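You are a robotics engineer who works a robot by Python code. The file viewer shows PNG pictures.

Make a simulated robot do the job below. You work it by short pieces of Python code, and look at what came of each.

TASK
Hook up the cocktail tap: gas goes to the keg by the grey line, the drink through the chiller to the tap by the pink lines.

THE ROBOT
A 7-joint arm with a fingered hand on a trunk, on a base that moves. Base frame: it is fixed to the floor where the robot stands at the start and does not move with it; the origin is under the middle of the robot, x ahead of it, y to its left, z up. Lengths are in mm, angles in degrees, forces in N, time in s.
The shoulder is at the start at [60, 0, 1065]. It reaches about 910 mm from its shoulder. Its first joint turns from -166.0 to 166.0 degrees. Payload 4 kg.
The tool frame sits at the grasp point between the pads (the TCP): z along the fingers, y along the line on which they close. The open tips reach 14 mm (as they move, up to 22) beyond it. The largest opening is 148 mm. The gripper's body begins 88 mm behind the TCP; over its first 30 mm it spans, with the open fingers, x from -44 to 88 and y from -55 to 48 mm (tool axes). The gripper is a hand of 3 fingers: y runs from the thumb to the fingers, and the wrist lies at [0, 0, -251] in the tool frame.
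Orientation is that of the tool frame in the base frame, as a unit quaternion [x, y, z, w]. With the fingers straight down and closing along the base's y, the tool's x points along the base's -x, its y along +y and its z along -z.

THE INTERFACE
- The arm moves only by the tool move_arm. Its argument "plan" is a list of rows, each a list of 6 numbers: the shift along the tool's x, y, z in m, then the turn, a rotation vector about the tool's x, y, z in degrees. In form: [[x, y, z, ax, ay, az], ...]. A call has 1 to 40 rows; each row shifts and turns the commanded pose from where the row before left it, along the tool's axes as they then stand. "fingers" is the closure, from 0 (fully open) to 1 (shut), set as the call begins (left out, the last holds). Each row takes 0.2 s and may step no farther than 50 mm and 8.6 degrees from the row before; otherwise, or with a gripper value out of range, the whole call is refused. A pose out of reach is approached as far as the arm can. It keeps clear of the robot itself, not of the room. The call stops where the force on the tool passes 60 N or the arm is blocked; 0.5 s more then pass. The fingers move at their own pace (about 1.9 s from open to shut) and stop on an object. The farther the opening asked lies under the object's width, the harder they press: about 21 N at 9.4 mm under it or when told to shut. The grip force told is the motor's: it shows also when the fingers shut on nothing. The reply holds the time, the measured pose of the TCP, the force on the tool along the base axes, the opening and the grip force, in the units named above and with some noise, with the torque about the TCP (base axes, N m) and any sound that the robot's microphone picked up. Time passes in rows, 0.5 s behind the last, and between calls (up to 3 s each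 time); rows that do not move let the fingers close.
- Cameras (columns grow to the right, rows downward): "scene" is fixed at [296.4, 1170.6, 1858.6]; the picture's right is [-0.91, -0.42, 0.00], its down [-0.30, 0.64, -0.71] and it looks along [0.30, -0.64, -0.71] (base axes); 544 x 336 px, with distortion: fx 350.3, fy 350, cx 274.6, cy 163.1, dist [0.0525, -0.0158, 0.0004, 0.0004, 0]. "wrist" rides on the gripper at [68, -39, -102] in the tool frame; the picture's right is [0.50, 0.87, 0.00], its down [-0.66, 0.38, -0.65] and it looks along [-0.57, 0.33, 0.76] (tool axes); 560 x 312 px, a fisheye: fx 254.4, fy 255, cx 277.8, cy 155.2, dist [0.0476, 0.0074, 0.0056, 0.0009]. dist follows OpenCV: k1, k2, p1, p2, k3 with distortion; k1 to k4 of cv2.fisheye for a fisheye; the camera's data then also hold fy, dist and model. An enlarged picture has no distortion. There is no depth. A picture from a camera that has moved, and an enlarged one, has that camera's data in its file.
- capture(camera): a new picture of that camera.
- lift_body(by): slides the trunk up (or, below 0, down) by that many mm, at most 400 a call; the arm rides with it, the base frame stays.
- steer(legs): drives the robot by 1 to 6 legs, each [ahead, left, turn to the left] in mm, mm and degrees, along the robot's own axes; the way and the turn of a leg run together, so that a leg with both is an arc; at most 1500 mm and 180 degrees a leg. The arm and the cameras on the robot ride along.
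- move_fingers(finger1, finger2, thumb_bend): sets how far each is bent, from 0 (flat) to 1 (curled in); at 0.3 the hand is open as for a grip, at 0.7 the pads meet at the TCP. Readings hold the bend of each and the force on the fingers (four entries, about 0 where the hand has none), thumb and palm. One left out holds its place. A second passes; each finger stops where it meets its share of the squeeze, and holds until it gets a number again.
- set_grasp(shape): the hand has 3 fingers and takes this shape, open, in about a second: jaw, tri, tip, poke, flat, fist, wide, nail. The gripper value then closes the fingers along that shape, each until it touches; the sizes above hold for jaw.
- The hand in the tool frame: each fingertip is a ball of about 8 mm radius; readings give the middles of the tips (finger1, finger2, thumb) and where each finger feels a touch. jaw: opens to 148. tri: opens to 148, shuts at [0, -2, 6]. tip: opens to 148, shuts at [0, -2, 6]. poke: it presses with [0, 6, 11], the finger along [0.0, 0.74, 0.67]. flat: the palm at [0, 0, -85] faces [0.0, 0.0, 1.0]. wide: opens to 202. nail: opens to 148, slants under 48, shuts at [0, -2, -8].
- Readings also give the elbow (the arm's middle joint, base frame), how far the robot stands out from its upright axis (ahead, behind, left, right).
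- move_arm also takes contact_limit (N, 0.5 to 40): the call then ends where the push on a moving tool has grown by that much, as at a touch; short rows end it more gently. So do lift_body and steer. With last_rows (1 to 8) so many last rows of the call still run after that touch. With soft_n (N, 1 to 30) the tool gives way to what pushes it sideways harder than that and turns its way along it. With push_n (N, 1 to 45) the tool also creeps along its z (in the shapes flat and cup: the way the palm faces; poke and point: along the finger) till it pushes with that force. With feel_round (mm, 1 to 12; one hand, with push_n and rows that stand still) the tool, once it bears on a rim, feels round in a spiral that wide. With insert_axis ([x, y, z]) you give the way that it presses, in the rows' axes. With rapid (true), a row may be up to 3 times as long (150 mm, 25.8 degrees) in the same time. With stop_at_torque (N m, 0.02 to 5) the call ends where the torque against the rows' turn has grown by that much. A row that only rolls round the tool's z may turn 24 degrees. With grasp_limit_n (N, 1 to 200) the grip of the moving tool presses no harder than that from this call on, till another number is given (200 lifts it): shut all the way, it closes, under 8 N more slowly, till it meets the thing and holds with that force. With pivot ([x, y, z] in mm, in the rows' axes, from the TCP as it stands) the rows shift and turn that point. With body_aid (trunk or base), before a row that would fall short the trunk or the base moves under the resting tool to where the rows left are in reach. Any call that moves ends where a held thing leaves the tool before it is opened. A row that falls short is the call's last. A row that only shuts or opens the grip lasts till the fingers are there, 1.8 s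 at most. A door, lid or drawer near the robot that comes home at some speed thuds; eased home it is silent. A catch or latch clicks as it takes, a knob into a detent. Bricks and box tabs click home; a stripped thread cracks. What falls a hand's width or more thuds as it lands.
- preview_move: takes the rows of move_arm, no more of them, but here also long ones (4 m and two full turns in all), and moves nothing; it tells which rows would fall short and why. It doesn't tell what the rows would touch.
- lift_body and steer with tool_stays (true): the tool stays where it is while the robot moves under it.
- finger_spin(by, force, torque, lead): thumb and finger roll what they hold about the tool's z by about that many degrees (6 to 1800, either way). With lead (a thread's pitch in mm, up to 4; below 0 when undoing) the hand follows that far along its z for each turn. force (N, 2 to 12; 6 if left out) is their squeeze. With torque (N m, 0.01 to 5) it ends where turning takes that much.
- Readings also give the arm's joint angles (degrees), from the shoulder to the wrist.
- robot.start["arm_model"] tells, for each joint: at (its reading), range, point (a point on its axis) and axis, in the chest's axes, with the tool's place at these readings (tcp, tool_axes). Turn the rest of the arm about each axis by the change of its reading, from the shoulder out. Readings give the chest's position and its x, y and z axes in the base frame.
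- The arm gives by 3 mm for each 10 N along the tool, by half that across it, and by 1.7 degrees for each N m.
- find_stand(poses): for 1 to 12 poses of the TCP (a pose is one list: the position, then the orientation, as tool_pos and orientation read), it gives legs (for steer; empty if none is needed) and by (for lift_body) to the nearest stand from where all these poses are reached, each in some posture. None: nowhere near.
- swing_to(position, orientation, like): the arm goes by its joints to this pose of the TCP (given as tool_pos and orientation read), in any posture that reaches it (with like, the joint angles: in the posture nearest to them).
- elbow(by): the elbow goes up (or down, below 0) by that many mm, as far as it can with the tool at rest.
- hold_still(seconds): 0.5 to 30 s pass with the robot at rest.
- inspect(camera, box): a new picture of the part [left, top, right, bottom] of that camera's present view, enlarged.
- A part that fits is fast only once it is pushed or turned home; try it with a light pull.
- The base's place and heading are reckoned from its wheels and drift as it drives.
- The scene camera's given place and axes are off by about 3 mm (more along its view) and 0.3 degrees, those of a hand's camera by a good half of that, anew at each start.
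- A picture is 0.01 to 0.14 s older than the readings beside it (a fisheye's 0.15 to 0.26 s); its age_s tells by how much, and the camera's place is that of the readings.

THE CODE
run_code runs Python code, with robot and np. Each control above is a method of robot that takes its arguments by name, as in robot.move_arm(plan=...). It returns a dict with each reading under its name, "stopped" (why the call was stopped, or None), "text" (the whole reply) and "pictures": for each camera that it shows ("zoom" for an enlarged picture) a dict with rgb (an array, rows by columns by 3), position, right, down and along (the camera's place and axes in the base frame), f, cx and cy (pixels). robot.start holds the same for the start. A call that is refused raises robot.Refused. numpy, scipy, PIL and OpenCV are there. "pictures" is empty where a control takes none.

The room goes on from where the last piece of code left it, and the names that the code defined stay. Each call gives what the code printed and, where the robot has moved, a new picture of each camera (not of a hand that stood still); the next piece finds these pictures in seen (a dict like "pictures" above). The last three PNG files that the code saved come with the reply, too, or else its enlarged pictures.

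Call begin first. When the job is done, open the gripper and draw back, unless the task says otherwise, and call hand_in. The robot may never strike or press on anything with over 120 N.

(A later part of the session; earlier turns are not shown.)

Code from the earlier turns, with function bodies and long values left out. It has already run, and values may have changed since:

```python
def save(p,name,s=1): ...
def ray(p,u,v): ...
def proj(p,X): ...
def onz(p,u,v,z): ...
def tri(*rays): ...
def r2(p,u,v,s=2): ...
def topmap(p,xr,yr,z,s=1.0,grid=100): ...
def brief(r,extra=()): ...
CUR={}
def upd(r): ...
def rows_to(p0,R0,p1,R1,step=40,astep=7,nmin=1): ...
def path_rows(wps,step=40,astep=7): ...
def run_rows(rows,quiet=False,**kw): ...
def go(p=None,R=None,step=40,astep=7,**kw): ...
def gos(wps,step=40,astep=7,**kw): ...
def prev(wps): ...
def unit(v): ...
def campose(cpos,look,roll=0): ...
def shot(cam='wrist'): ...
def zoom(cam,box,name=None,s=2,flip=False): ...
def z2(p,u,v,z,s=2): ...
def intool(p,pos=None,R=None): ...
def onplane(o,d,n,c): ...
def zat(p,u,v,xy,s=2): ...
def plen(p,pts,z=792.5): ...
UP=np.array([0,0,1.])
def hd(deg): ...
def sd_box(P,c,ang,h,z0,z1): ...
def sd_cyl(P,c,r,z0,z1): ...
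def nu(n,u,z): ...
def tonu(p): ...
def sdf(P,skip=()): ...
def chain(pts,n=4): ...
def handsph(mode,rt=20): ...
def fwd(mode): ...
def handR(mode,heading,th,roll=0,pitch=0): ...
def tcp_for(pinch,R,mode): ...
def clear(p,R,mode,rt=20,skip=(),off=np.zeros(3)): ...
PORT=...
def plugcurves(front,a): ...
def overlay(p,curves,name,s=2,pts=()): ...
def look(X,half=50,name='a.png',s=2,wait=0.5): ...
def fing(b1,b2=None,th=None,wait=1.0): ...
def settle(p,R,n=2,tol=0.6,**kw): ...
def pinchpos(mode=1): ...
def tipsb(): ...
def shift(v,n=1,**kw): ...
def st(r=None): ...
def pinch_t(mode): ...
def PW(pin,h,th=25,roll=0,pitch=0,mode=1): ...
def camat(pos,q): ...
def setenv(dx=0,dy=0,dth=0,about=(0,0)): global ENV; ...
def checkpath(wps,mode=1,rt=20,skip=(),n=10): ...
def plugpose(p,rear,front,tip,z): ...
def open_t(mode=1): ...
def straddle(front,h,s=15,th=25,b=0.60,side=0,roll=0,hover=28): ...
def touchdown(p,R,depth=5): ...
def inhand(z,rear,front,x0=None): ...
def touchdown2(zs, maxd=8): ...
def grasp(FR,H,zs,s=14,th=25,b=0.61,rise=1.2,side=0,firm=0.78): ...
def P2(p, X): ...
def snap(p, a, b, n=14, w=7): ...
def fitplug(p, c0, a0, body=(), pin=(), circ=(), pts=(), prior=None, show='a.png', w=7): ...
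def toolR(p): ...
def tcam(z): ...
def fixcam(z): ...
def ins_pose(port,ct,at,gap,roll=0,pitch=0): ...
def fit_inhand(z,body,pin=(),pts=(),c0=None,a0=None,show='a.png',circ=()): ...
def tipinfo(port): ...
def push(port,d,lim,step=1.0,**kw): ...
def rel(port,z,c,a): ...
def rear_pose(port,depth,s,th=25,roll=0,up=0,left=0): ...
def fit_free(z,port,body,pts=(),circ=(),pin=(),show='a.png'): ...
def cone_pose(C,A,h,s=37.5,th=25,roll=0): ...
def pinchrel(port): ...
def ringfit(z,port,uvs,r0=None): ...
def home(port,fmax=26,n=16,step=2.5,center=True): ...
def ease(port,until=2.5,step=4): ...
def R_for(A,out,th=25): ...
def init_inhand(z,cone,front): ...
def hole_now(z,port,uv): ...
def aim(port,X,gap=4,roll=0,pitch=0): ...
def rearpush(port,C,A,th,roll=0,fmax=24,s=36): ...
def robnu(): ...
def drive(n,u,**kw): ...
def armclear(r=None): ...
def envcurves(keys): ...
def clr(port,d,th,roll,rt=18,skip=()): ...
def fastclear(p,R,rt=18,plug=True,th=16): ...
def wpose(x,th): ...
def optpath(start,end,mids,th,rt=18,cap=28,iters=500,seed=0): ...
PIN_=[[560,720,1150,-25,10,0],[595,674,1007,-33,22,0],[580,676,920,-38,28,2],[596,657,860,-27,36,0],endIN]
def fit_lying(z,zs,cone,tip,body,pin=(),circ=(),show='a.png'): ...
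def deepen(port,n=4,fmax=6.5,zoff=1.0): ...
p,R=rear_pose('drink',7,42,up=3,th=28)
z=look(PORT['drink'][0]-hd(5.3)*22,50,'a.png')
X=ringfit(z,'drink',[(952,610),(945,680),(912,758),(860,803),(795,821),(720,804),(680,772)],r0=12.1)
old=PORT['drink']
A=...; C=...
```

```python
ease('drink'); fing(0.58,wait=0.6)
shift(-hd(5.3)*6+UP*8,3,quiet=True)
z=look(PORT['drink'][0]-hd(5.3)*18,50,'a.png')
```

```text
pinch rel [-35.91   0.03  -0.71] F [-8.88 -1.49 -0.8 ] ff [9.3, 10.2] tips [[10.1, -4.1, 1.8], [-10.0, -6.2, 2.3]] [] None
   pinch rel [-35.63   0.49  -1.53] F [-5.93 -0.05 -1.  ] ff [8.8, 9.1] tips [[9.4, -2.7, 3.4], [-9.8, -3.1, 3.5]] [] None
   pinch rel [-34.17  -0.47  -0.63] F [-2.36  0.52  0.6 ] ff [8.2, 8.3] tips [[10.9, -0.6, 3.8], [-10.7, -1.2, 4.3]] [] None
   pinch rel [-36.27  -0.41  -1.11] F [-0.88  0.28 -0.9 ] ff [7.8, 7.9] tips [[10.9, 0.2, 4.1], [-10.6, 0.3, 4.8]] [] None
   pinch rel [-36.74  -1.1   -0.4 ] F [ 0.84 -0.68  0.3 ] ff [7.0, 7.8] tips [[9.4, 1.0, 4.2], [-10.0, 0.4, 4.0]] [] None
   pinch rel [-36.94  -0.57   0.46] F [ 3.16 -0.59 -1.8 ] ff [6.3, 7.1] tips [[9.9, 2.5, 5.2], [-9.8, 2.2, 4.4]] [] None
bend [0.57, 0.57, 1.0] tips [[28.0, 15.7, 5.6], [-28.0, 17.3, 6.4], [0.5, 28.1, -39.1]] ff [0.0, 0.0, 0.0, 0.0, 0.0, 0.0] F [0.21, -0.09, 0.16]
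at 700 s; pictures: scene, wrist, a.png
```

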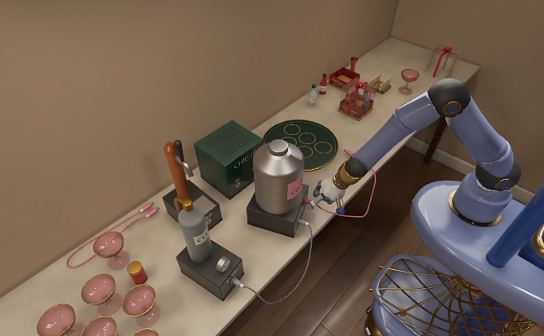

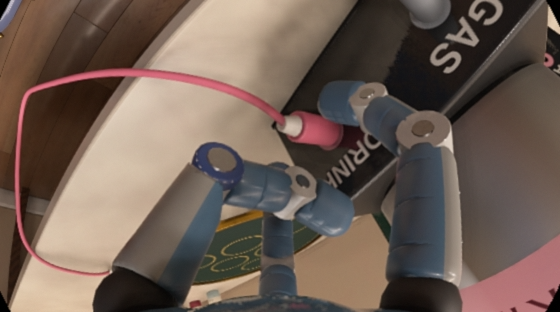

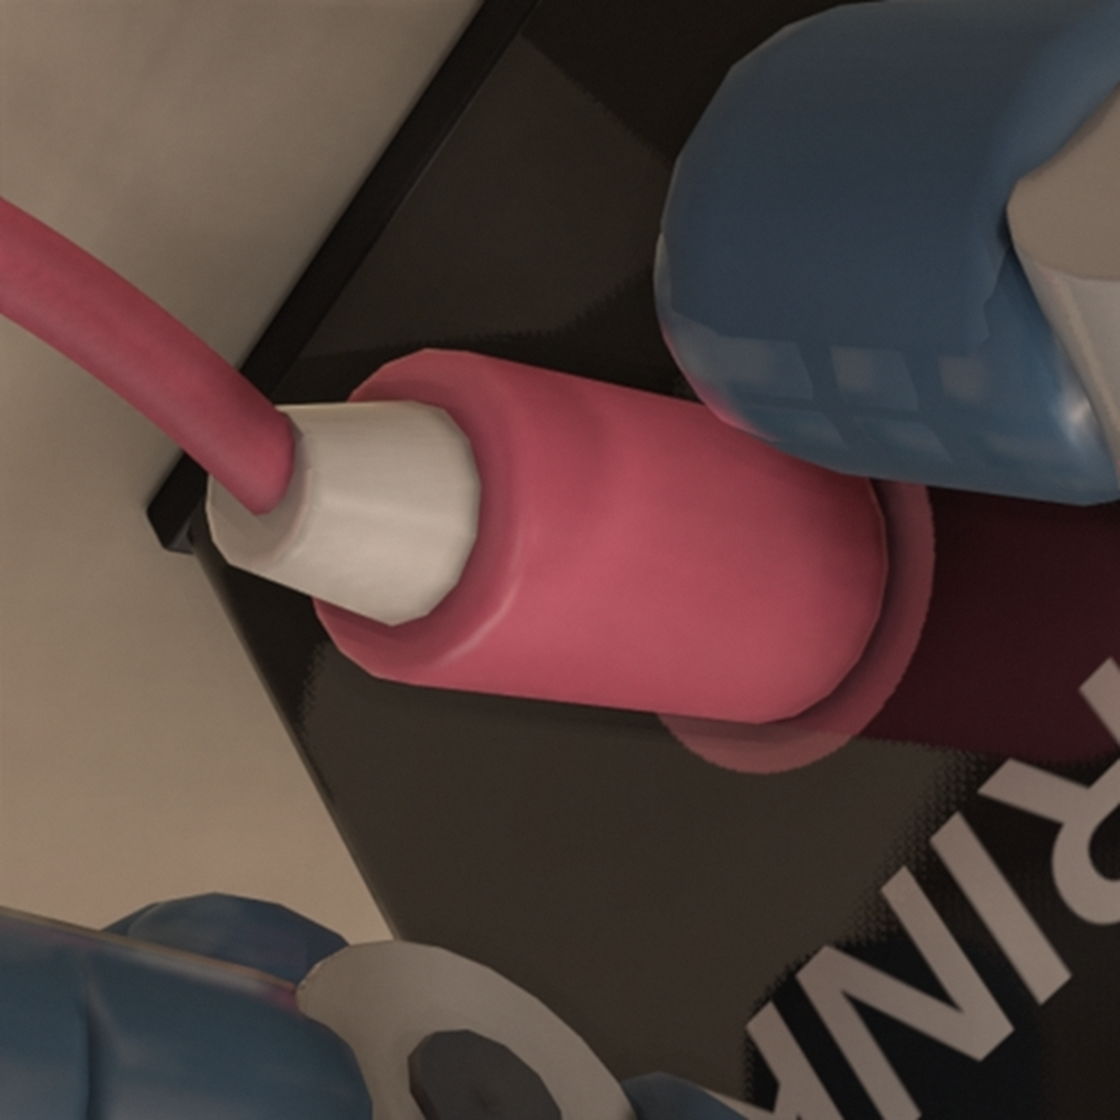

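```python
p0,R0=CUR['p'],CUR['R']
wps=[(p0-hd(5.3)*15+UP*70,R0),PW(nu(350,400,1000),-10,20)]
checkpath(wps); prev(wps)
gos(wps,step=25); armclear()
W1=shot('wrist'); save(W1,'w.png',2)
zs=zoom('scene',[290,130,400,240],'a.png',2)
```

```text
clearance [(32.6, 'kegbase', 'f1'), (60.5, 'keg', 'f1')]
every row is in reach
fingertips at the last pose, as now bent (base frame): [[469.0, 299.0, 1007.0], [459.0, 244.0, 1007.0], [460.0, 273.0, 1054.0]]
t 702.5 pos [445.6, 274.8, 1006.4] q [0.753, 0.635, 0.111, 0.134] F [-0.1, -0.5, -0.3] T [-0.01, -0.01, -0.03] open 38.8 gf 0.1 stop None joint angles:[0.2, 9.7, 29.7, 120.2, -20.8, 34.0, 35.3]
   arm clear 238 keg elbow [  21.92  242.82 1415.3 ] wrist [ 255.02  386.52 1242.21] J [0.2, 9.7, 29.7, 120.2, -20.8, 34.0, 35.3]
at 703 s; pictures: scene, wrist, w.png, a.png
```

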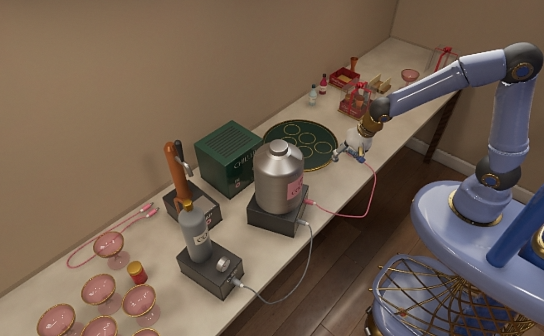

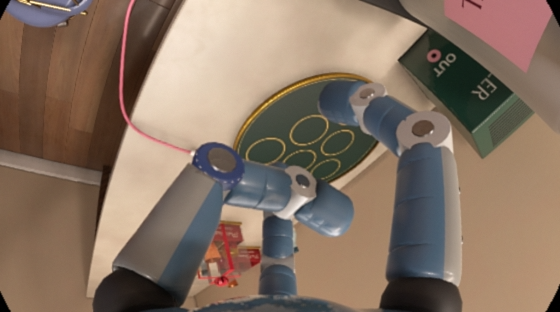

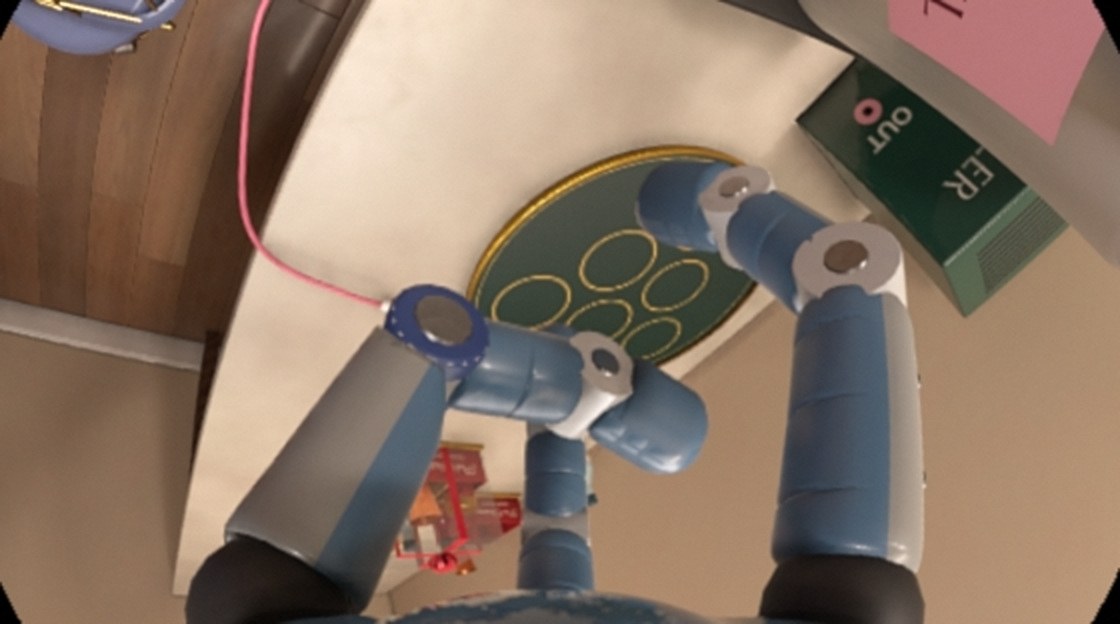

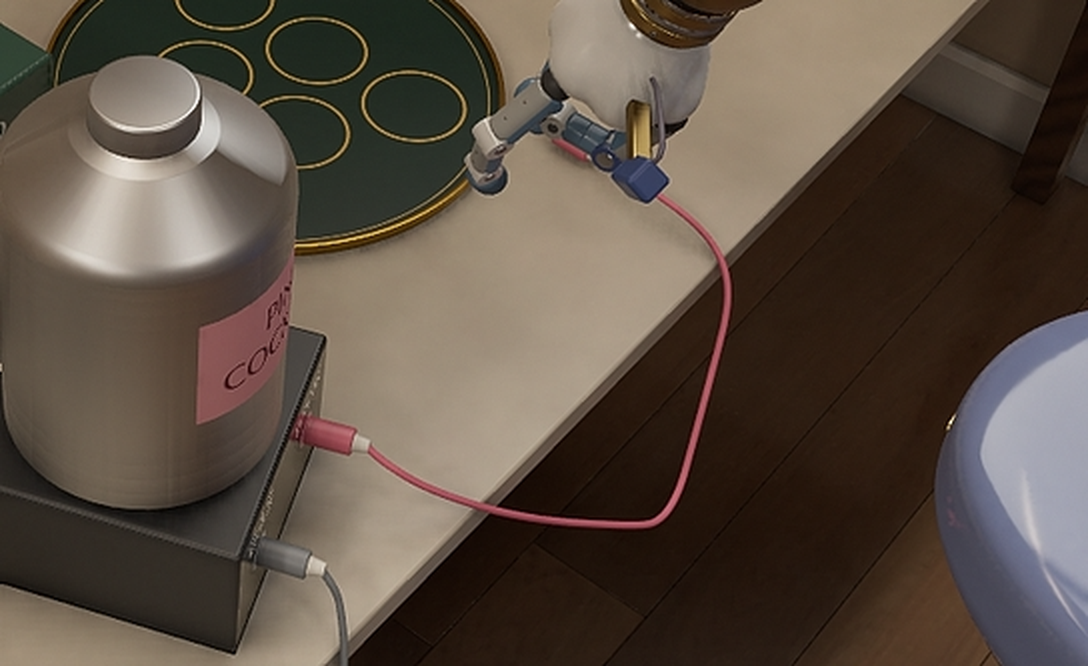

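```python
cone=z2(W1,385,305,789); c2=z2(W1,300,275,783); print(tonu(cone),tonu(c2),robnu())
hb=np.degrees(np.arctan2(*(cone-c2)[1::-1])); print(hb)
FR=cone+hd(hb)*40
p,R=PW(FR-hd(hb)*15+UP*45-np.cross(UP,hd(hb))*0,hb,20)
checkpath([(p,R)]); prev([(p,R)])
go(p,R,step=25); settle(p,R,n=1)
z=look(FR-hd(hb)*12,55,'a.png')
```

```text
[423.95 164.78 789.  ] [345.96 167.43 783.  ] (array([-129.11,  226.79]), -18.2)
-19.747127821538626
clearance [(48.6, 'table', 'f1')]
every row is in reach
fingertips at the last pose, as now bent (base frame): [[496.0, 42.0, 842.0], [477.0, -10.0, 841.0], [483.0, 17.0, 888.0]]
t 706.0 pos [470.2, 21.0, 842.3] q [0.806, 0.565, 0.103, 0.141] F [0.3, -0.5, -0.8] T [-0.01, 0.05, -0.01] open 38.8 gf 0.1 stop None joint angles:[19.2, 37.8, 14.7, 112.6, -29.9, 12.1, 20.7]
at 707 s; pictures: scene, wrist, a.png
```

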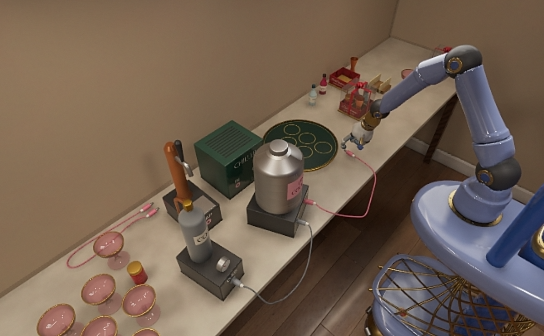

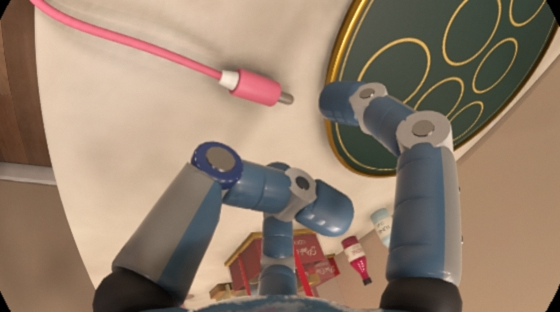

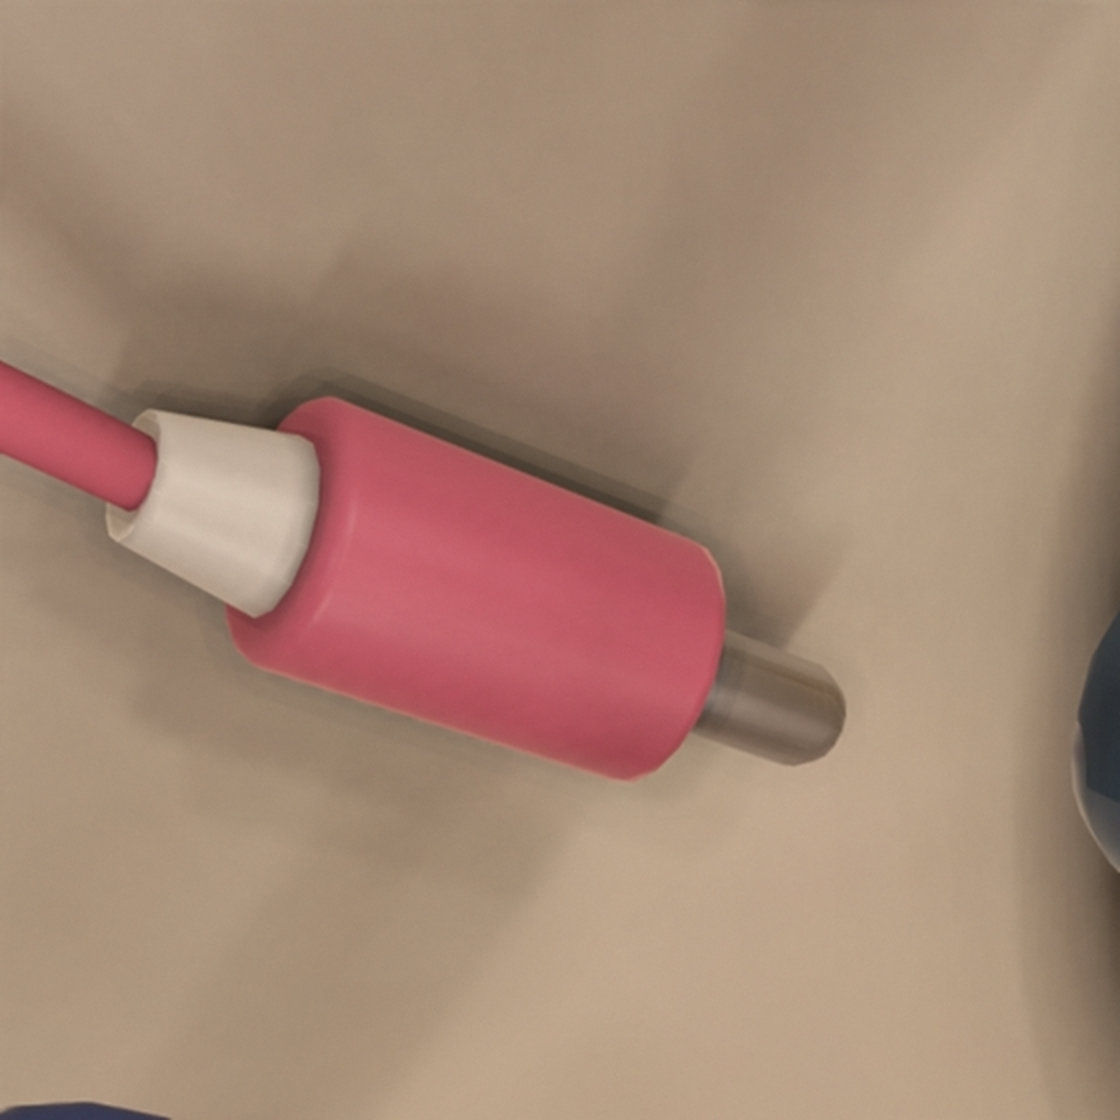

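```python
FR,H=fit_lying(z,780,(130,476),(825,722),body=[((360,408),(690,540)),((280,675),(600,774))],pin=[((735,632),(810,661)),((705,736),(775,761))])
# length of the line: scene zoom + wrist views
print(tonu(z2(zs,722,258,783)),tonu(z2(zs,490,508,783)))
for zz in (783,750,720,690): print(zz,[tonu(z2(zs,*uv,zz)).round() for uv in [(600,524),(660,518),(700,420),(728,300)]], [tonu(z2(W1,*uv,zz)).round() for uv in [(262,10),(245,130),(248,225)]])
```

```text
fit rms 0.88 front [486.85  10.86 789.35] axis [ 93.39 -35.74   0.67]
heading -20.9 pitch 0.4 [460.22 159.17 789.35]
[307.   171.97 783.  ] [299.28 458.08 783.  ]
783 [array([242., 422., 783.]), array([217., 392., 783.]), array([241., 308., 783.]), array([283., 204., 783.])] [array([250., 352., 783.]), array([268., 275., 783.]), array([293., 202., 783.])]
750 [array([252., 398., 750.]), array([226., 368., 750.]), array([250., 280., 750.]), array([294., 173., 750.])] [array([249., 341., 750.]), array([269., 256., 750.]), array([296., 174., 750.])]
720 [array([260., 376., 720.]), array([234., 345., 720.]), array([259., 255., 720.]), array([304., 145., 720.])] [array([247., 331., 720.]), array([269., 238., 720.]), array([299., 150., 720.])]
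690 [array([269., 354., 690.]), array([242., 322., 690.]), array([268., 230., 690.]), array([314., 117., 690.])] [array([246., 321., 690.]), array([270., 221., 690.]), array([302., 125., 690.])]
at 707 s; pictures: a.png
```

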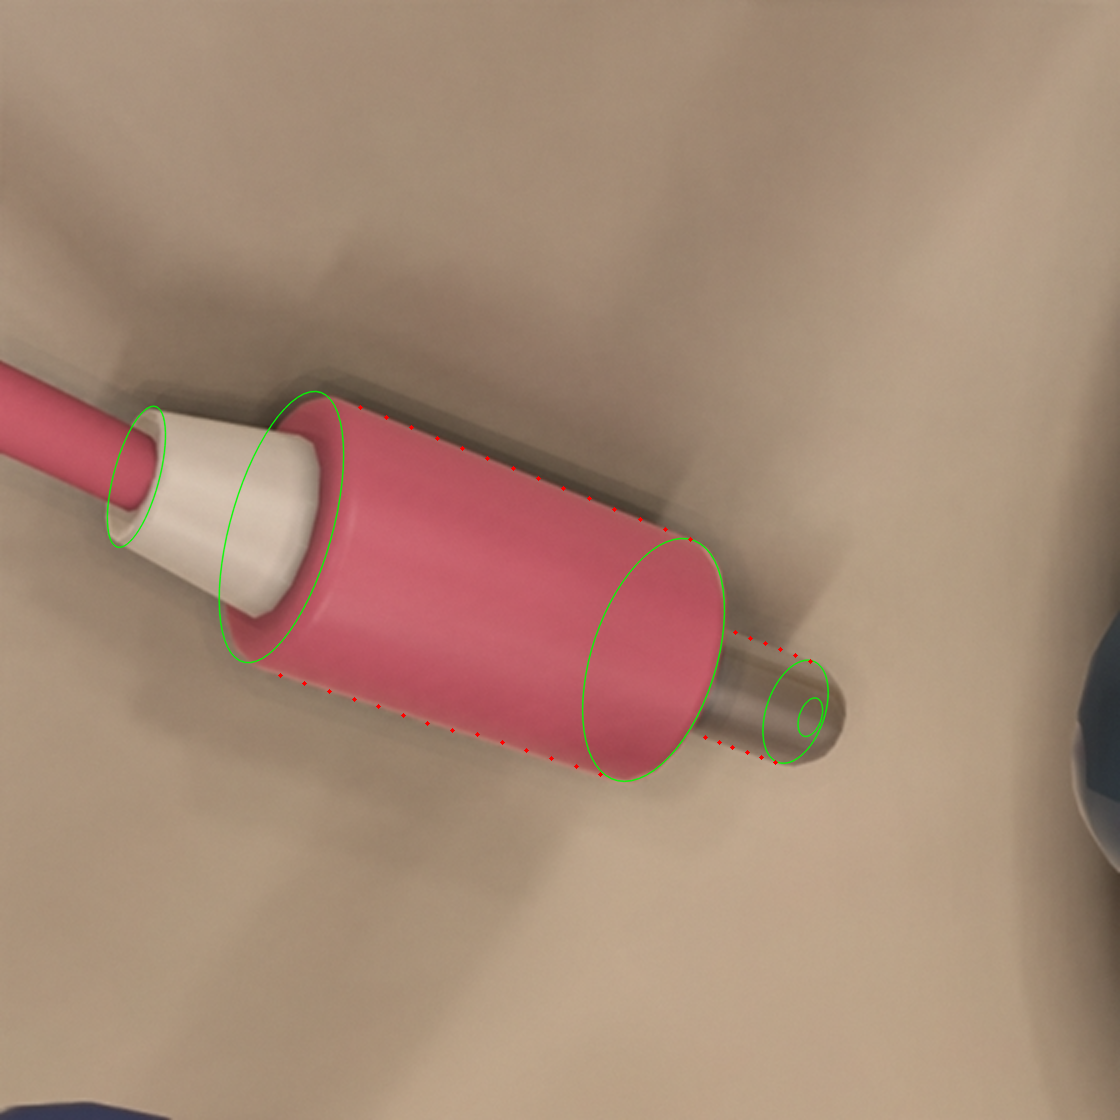

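```python
for n_ in (440,470,500,530,550):
    print(n_,[ (u_,)+clear(*PW(nu(n_,u_,790),-17.8,18),1,28,skip=('table',))[:2] for u_ in (760,775,790,805,820)])
print(PIN_ if 'PIN_' in globals() else None)
```

```text
440 [(760, 7.8, 'kegbase'), (775, 13.9, 'gasbase'), (790, 8.9, 'gasbase'), (805, 7.0, 'gasbase'), (820, -3.5, 'gasbase')]
470 [(760, -3.9, 'kegbase'), (775, 6.6, 'gasbase'), (790, -1.1, 'gasbase'), (805, -1.6, 'gasbase'), (820, -10.8, 'gauge')]
500 [(760, -15.7, 'kegbase'), (775, -1.9, 'kegbase'), (790, 0.5, 'gasbase'), (805, -1.6, 'gasbase'), (820, -4.0, 'gauge')]
530 [(760, -4.0, 'kegbase'), (775, 4.5, 'kegbase'), (790, 3.1, 'gasbase'), (805, -1.6, 'gasbase'), (820, -1.6, 'gasbase')]
550 [(760, 7.2, 'kegbase'), (775, 13.5, 'kegbase'), (790, 5.2, 'gasbase'), (805, -1.4, 'gasbase'), (820, -8.0, 'co2')]
[[560, 720, 1150, -25, 10, 0], [595, 674, 1007, -33, 22, 0], [580, 676, 920, -38, 28, 2], [596, 657, 860, -27, 36, 0], [np.float64(605.7734519890635), np.float64(641.275334804018), np.float64(831.0), -17.3, 42, 0]]
at 707 s; pictures: none, as the robot has not moved
```

```python
res=[]
for n_ in range(380,590,15):
  for u_ in range(710,840,10):
    for h_ in (-60,-50,-40,-30,-18,-5,5,15):
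        c=clear(*PW(nu(n_,u_,790),h_,18),1,26,skip=('table',)); res.append((c[0],n_,u_,h_,c[1],c[2]))
res.sort(reverse=True)
for n_ in range(380,590,15): print([r for r in res if r[1]==n_][:2])
```

```text
[(40.9, 380, 770, 15, 'kegbase', 'f2'), (40.3, 380, 770, -30, 'gasbase', 'f1')]
[(35.6, 395, 770, -18, 'kegbase', 'f2'), (35.0, 395, 770, 15, 'kegbase', 'f2')]
[(32.6, 410, 780, 15, 'gasbase', 'f1'), (31.9, 410, 780, -18, 'gasbase', 'f1')]
[(32.5, 425, 780, 15, 'kegbase', 'f2'), (31.1, 425, 780, 5, 'kegbase', 'f2')]
[(27.5, 440, 790, 15, 'gasbase', 'f1'), (26.6, 440, 780, 15, 'kegbase', 'f2')]
[(29.9, 455, 790, 15, 'kegbase', 'f2'), (28.2, 455, 790, 5, 'gasbase', 'f1')]
[(24.0, 470, 790, 15, 'kegbase', 'f2'), (22.6, 470, 790, 5, 'kegbase', 'f2')]
[(25.0, 485, 800, 15, 'gasbase', 'f1'), (19.2, 485, 790, 15, 'keg', 'wrist')]
[(24.0, 500, 800, 15, 'keg', 'wrist'), (17.5, 500, 810, 15, 'gasbase', 'f1')]
[(20.2, 515, 800, 15, 'kegbase', 'palm'), (19.9, 515, 810, 15, 'gasbase', 'f1')]
[(22.4, 530, 810, 15, 'gasbase', 'f1'), (21.6, 530, 800, 5, 'gasbase', 'cam')]
[(18.3, 545, 800, 5, 'kegbase', 'palm'), (18.0, 545, 790, -5, 'kegbase', 'palm')]
[(14.1, 560, 780, -18, 'gasbase', 'cam'), (13.3, 560, 790, -5, 'tapbase', 'f2')]
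[(4.2, 575, 770, -5, 'tapbase', 'th'), (4.1, 575, 780, -5, 'tapbase', 'th')]
at 707 s; pictures: none, as the robot has not moved
```

```python
for th_ in (0,5,10,14,18,22,26,30):
    row=[]
    for roll_ in (25,30,35,42,48,55,62):
        row.append((roll_,[int(clr('in',d_,th_,roll_)[0]) for d_ in (22,33,44)]))
    print(th_,row)
for th_ in (5,14,22): print(th_,[clr('in',d_,th_,42) for d_ in (22,33,44)])
```

```text
0 [(25, [-19, -13, -2]), (30, [-19, -8, 0]), (35, [-16, -12, -6]), (42, [-34, -27, -17]), (48, [-18, -14, -8]), (55, [-10, -9, -9]), (62, [-15, -15, -15])]
5 [(25, [-14, -3, 7]), (30, [-9, 0, 9]), (35, [-9, 1, 11]), (42, [-16, -6, 3]), (48, [-6, 1, 9]), (55, [-8, -8, -4]), (62, [-14, -14, -14])]
10 [(25, [-4, 6, 4]), (30, [-1, 8, 6]), (35, [-1, 9, 7]), (42, [-1, 9, 8]), (48, [-1, 9, 9]), (55, [-8, -4, -3]), (62, [-13, -13, -10])]
14 [(25, [2, 6, -2]), (30, [2, 11, 1]), (35, [2, 11, 2]), (42, [2, 12, 2]), (48, [2, 11, 3]), (55, [-4, -4, 2]), (62, [-12, -11, -7])]
18 [(25, [6, 0, -8]), (30, [6, 4, -3]), (35, [6, 6, -2]), (42, [6, 6, -3]), (48, [6, 6, -3]), (55, [-4, 1, -4]), (62, [-11, -7, -5])]
22 [(25, [2, -6, -15]), (30, [6, -1, -9]), (35, [9, 0, -8]), (42, [9, 0, -8]), (48, [7, 0, -9]), (55, [0, -1, -10]), (62, [-6, -2, -10])]
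26 [(25, [-4, -12, -21]), (30, [0, -8, -15]), (35, [2, -4, -12]), (42, [1, -6, -12]), (48, [0, -6, -13]), (55, [1, -8, -14]), (62, [-2, -8, -18])]
30 [(25, [-10, -18, -26]), (30, [-6, -14, -21]), (35, [-4, -9, -16]), (42, [-5, -12, -17]), (48, [-6, -11, -18]), (55, [-6, -14, -19]), (62, [-6, -15, -23])]
5 [(-16.7, 'spout', 'wrist'), (-6.6, 'spout', 'wrist'), (3.9, 'spout', 'wrist')]
14 [(2.5, 'chiller', 'th'), (12.4, 'kegbase', 'th'), (2.7, 'kegbase', 'th')]
22 [(9.0, 'chiller', 'f2'), (-0.1, 'kegbase', 'th'), (-8.3, 'kegbase', 'th')]
at 707 s; pictures: none, as the robot has not moved
```

```python
r=grasp(FR,H,780,s=17,th=23,rise=1.5)
if min(r['finger forces'][:2])>3:
    shift([0,0,15],3,quiet=True)
z=look(pinchpos()-hd(H)*3,55,'a.png',wait=0.5); st()
```

```text
bend [0.61, 0.61, 1.0] tips [[21.4, 14.1, 6.4], [-21.8, 11.7, 5.6], [0.5, 28.1, -39.1]] ff [0.0, 0.1, 0.0, 0.1, 0.1, 0.1] F [0.35, 0.09, -0.22]
down: tips [10.39 11.19] touch [[22.8, 8.3, 15.0], [-21.7, 8.1, 16.2], None] F [0.11, -0.82, 2.78] [1.8, 1.5, 0.0, 0.0, 0.0, 0.0]
  !! stopped in row 1: the held thing left the tool; the commanded pose is now the measured one
tips [11.96 12.67]
pos [459.8, 19.8, 795.5] bend [0.67, 0.62, 1.0] tips [[11.4, 4.6, 8.9], [-17.5, 9.1, 10.3], [0.5, 28.1, -39.1]] ff [4.9, 13.6, 0.0, 0.0, 0.0, 0.1] touch [[6.0, 5.3, 8.7], [-17.0, 6.2, 16.5], None] F [0.02, -0.89, 10.96] T [-0.25, -0.03, -0.01]
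pos [460.7, 20.4, 803.2] bend [0.67, 0.63, 1.0] tips [[10.7, 4.2, 8.2], [-17.7, 2.2, 11.0], [0.5, 28.1, -39.1]] ff [5.0, 4.9, 0.1, 0.0, 0.0, 0.0] touch [[4.8, 4.3, 8.8], [-11.9, 3.5, 11.0], None] F [-0.1, 0.3, -0.37] T [-0.02, 0.03, 0.01]
pos [459.8, 20.8, 817.9] bend [0.67, 0.63, 1.0] tips [[10.7, 4.2, 8.2], [-17.7, 2.2, 11.0], [0.5, 28.1, -39.1]] ff [5.0, 4.9, 0.1, 0.0, 0.0, 0.0] touch [[4.4, 4.0, 8.1], [-12.2, 3.2, 10.8], None] F [-0.04, 0.14, -0.11] T [0.01, 0.01, -0.02]
at 725 s; pictures: scene, wrist, a.png
```

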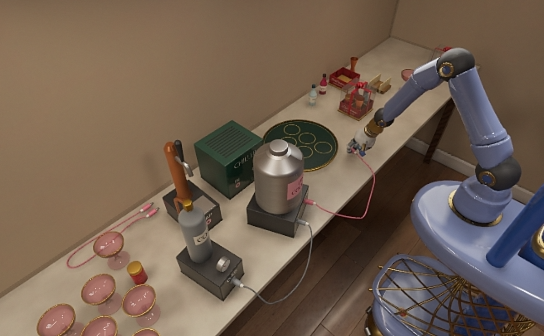

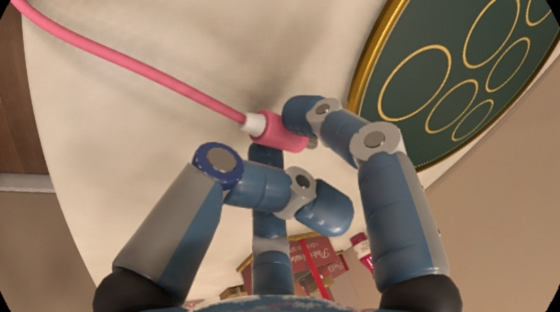

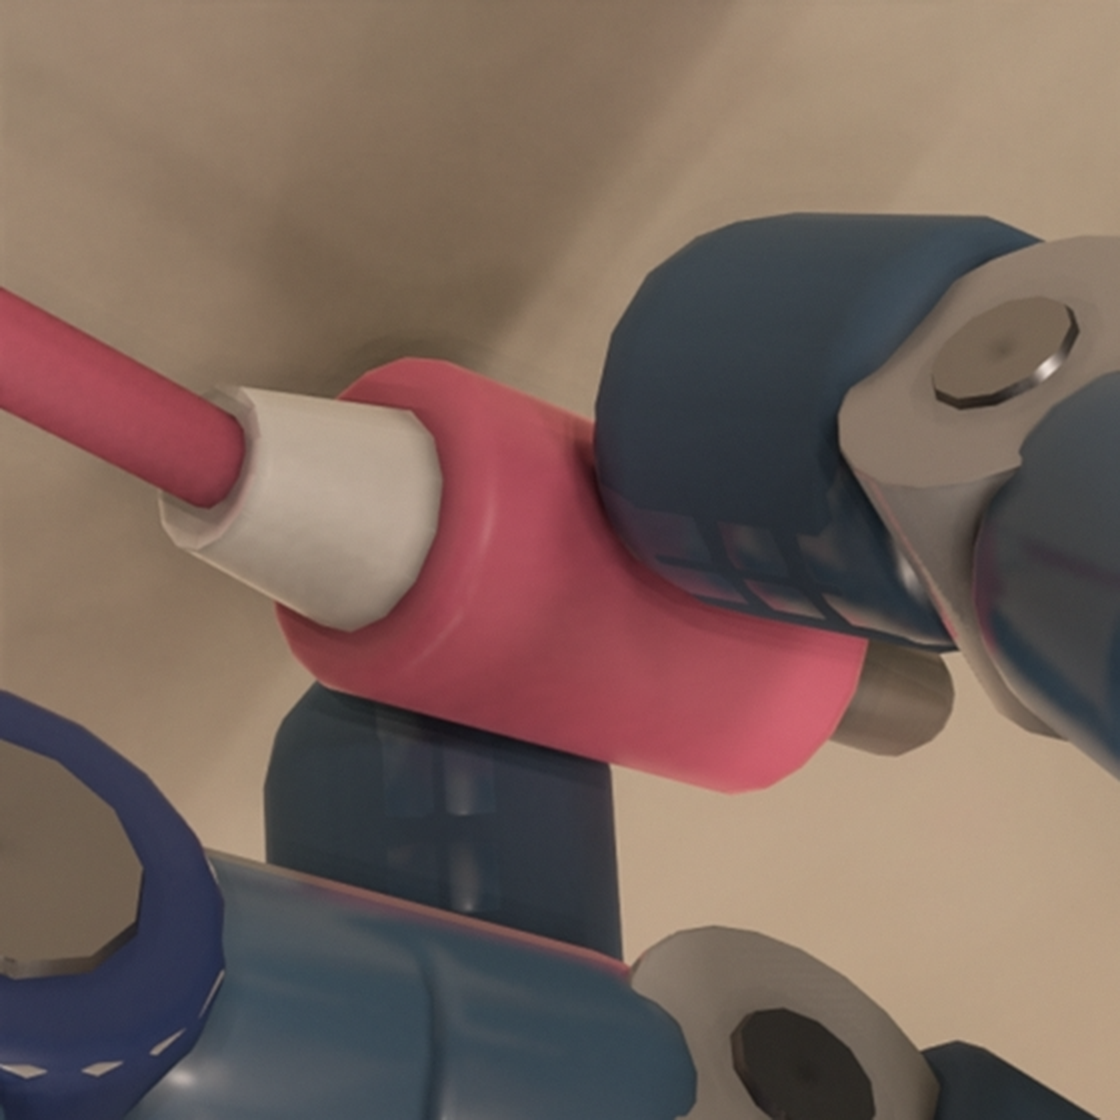

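```python
c0,a0=init_inhand(z,(203,468),(770,675))
ct,at=fit_inhand(z,body=[((345,692),(710,786)),((470,372),(580,414))],pts=[(-40,(203,468))],circ=[(0,9,[(864,650),(845,715),(800,768)])],c0=c0,a0=a0)
```

```text
fit rms 0.47 front [-5.7  17.07 16.25] axis [-12.62  91.47  38.39]
yaw -7.3 theta 22.8 axis - tips [-0.24 -0.32  0.69] s 15.5 tips yaw -1.5
at 725 s; pictures: a.png
```

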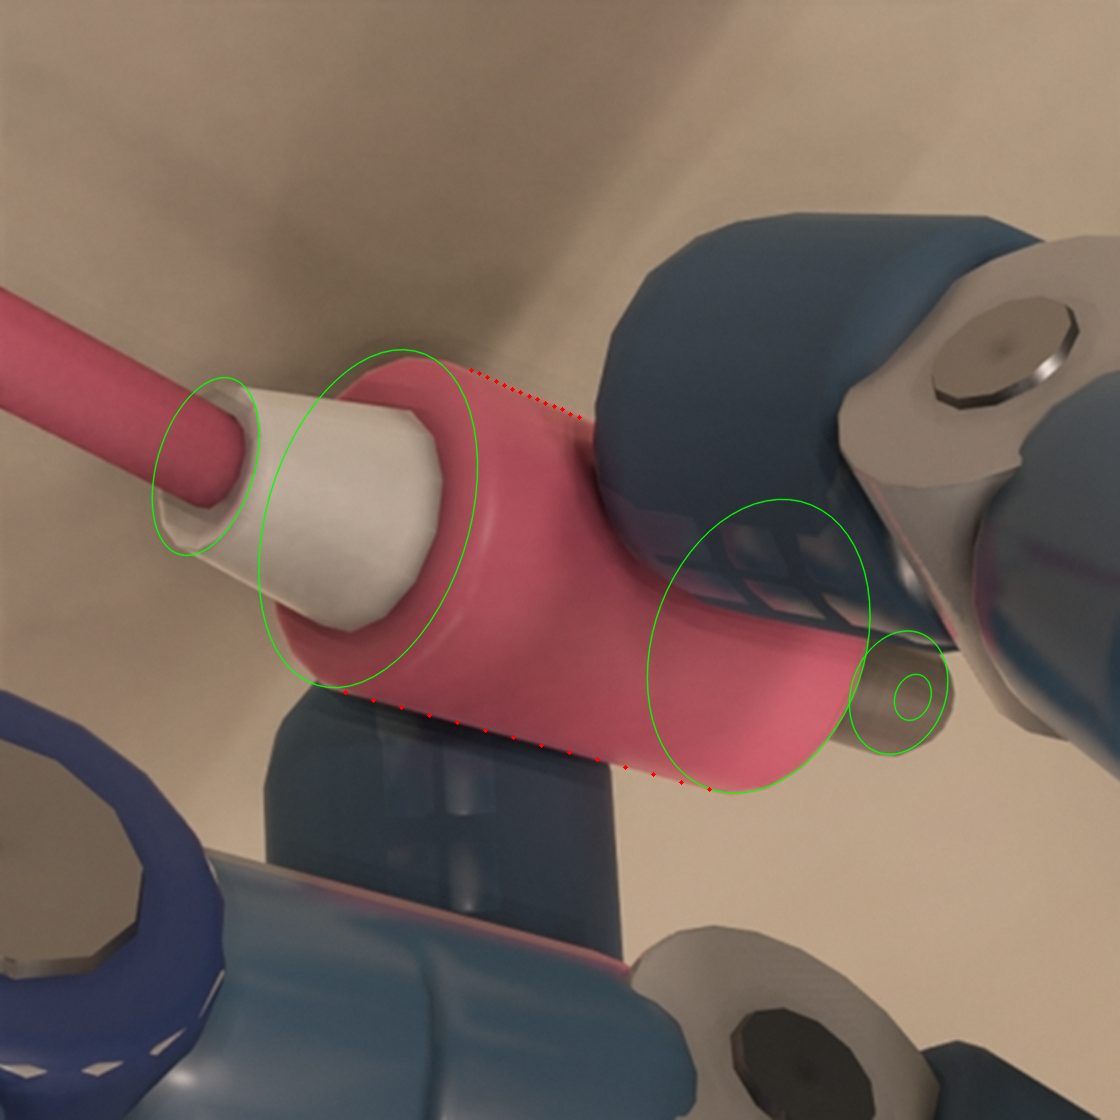

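```python
wps=[PW(nu(430,190,900),-19,23),PW(nu(400,227,1020),-18,23)]
checkpath(wps)
gos(wps,step=35); print(CUR['r']['finger forces'])
r=upd(robot.steer(legs=[[-105,170,0]])); print(r['stopped'],robnu(),tonu(pinchpos()),r['finger forces'],r['clock'])
if not r['stopped'] and min(r['finger forces'][:2])>3:
    r=upd(robot.steer(legs=[[0,375,0]])); print(r['stopped'],robnu(),tonu(pinchpos()),r['finger forces'],r['force'],r['clock'])
W=robot.capture(camera='wrist')['pictures']['wrist']
overlay(W,envcurves(['kegbase','chiller','gasbase','tapbase']),'w.png',2,pts=[PORT[k][0] for k in ('in','tap','kgas')])
zs=zoom('scene',[190,130,380,320],'a.png',2)
```

```text
clearance [(34.8, 'table', 'f1'), (124.2, 'tray', 'f1')]
t 726.6 pos [441.9, 97.8, 1025.4] q [0.792, 0.576, 0.117, 0.163] F [0.7, 0.5, 0.2] T [0.01, 0.0, -0.01] open 38.0 gf 4.9 stop None joint angles:[28.2, 8.2, 31.7, 119.3, -10.4, 30.8, 10.0]
[5.0, 4.9, 0.1, 0.1, 0.1, 0.0]
None (array([-229.52,  395.26]), -18.5) [ 296.74  395.45 1019.03] [4.8, 4.9, 0.0, 0.0, 0.0, 0.0] 729.0
None (array([-227.73,  761.64]), -18.2) [ 298.08  770.14 1020.34] [4.9, 4.8, 0.0, 0.0, 0.0, 0.0] [-0.3, -0.7, 0.8] 732.1
at 733 s; pictures: scene, wrist, w.png, a.png
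```

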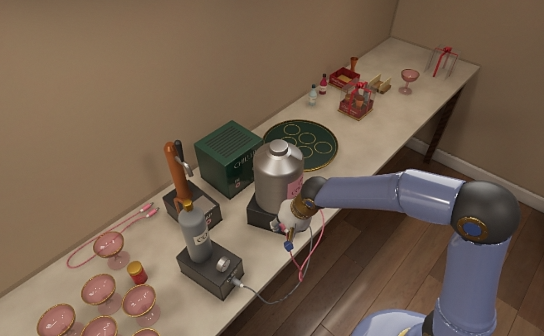

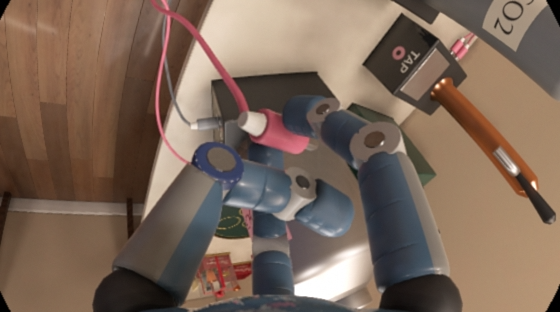

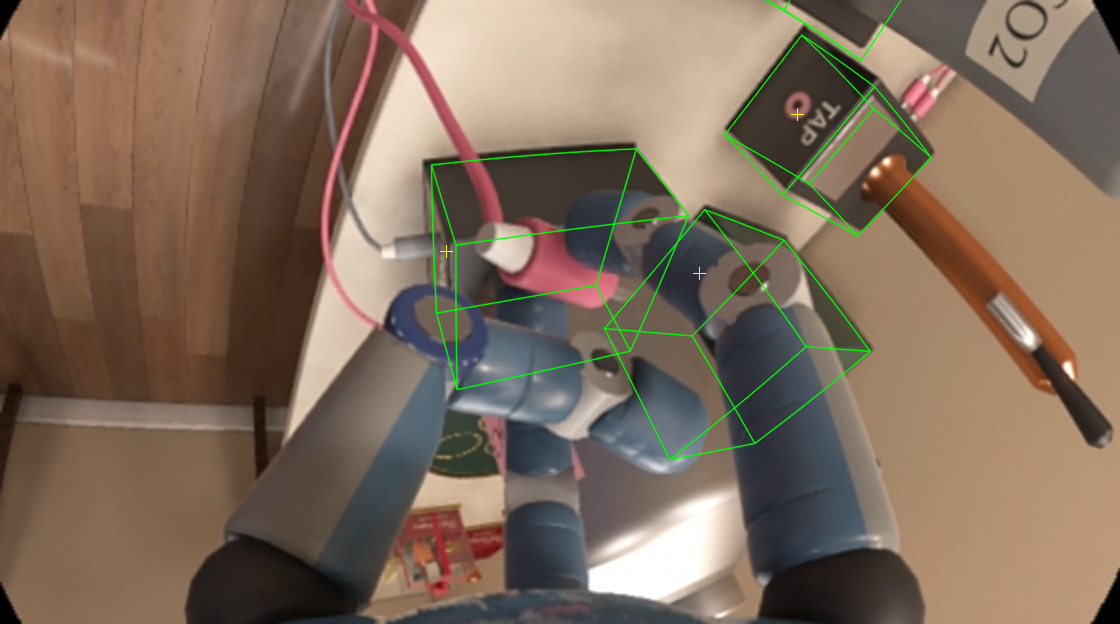

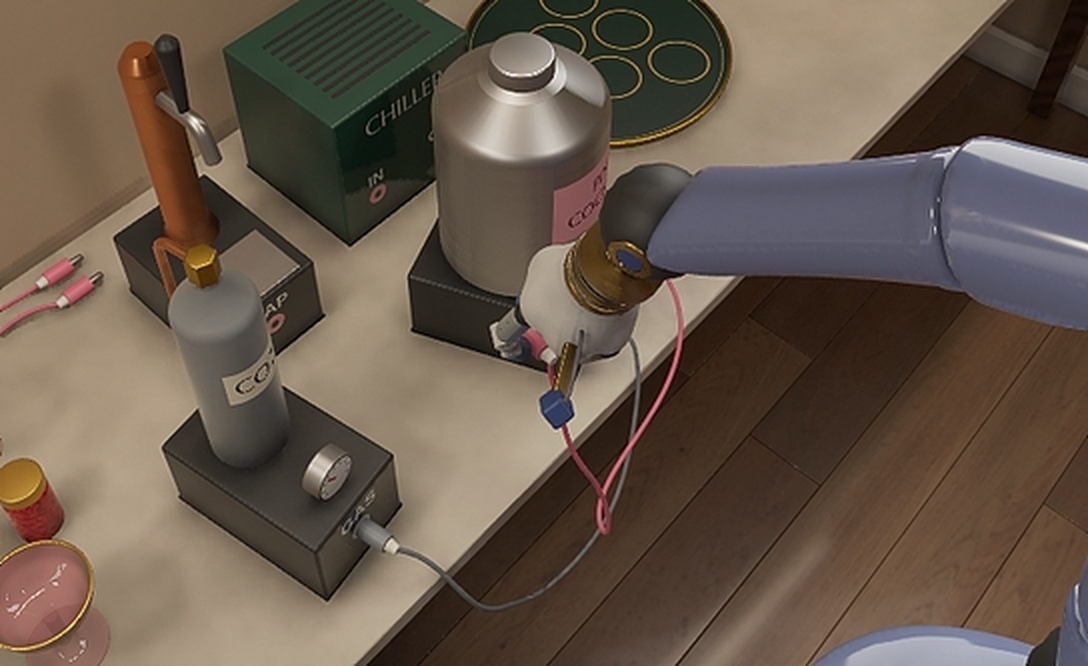

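```python
d=nu(183,8,0)
print([clear(CUR['p']+d*t,CUR['R'],1,20) for t in (0,.3,.5,.7,.85,1)])
ok=min(clear(CUR['p']+d*t,CUR['R'],1,20)[0] for t in (0,.3,.5,.7,.85,1))>18
if ok:
    drive(-45,770); print(CUR['r']['finger forces'],CUR['r']['force'],tonu(pinchpos())); armclear()
    W=robot.capture(camera='wrist')['pictures']['wrist']
    overlay(W,envcurves(['kegbase','chiller','gasbase','tapbase']),'w.png',2,pts=[PORT[k][0] for k in ('in','tap','kgas')])
    zs=zoom('scene',[190,130,380,320],'b.png',2)
    z=look(pinchpos(),55,'a.png')
```

```text
[(118.7, 'keg', 'f2'), (78.8, 'keg', 'f2'), (57.5, 'keg', 'f2'), (43.1, 'keg', 'f2'), (38.1, 'keg', 'f2'), (38.7, 'keg', 'f2')]
drive None (array([-40.71, 775.48]), -17.7) tcp [ 474.4   781.53 1027.1 ]
[5.0, 4.9, 0.0, 0.1, 0.0, 0.0] [-0.2, -0.3, -0.5] [ 482.74  781.54 1020.34]
   arm clear 173 co2top elbow [  92.02  750.04 1419.7 ] wrist [ 375.46  781.78 1257.78] J [28.2, 8.2, 31.7, 119.3, -10.3, 30.8, 9.9]
at 736 s; pictures: scene, wrist, w.png, b.png, a.png
```

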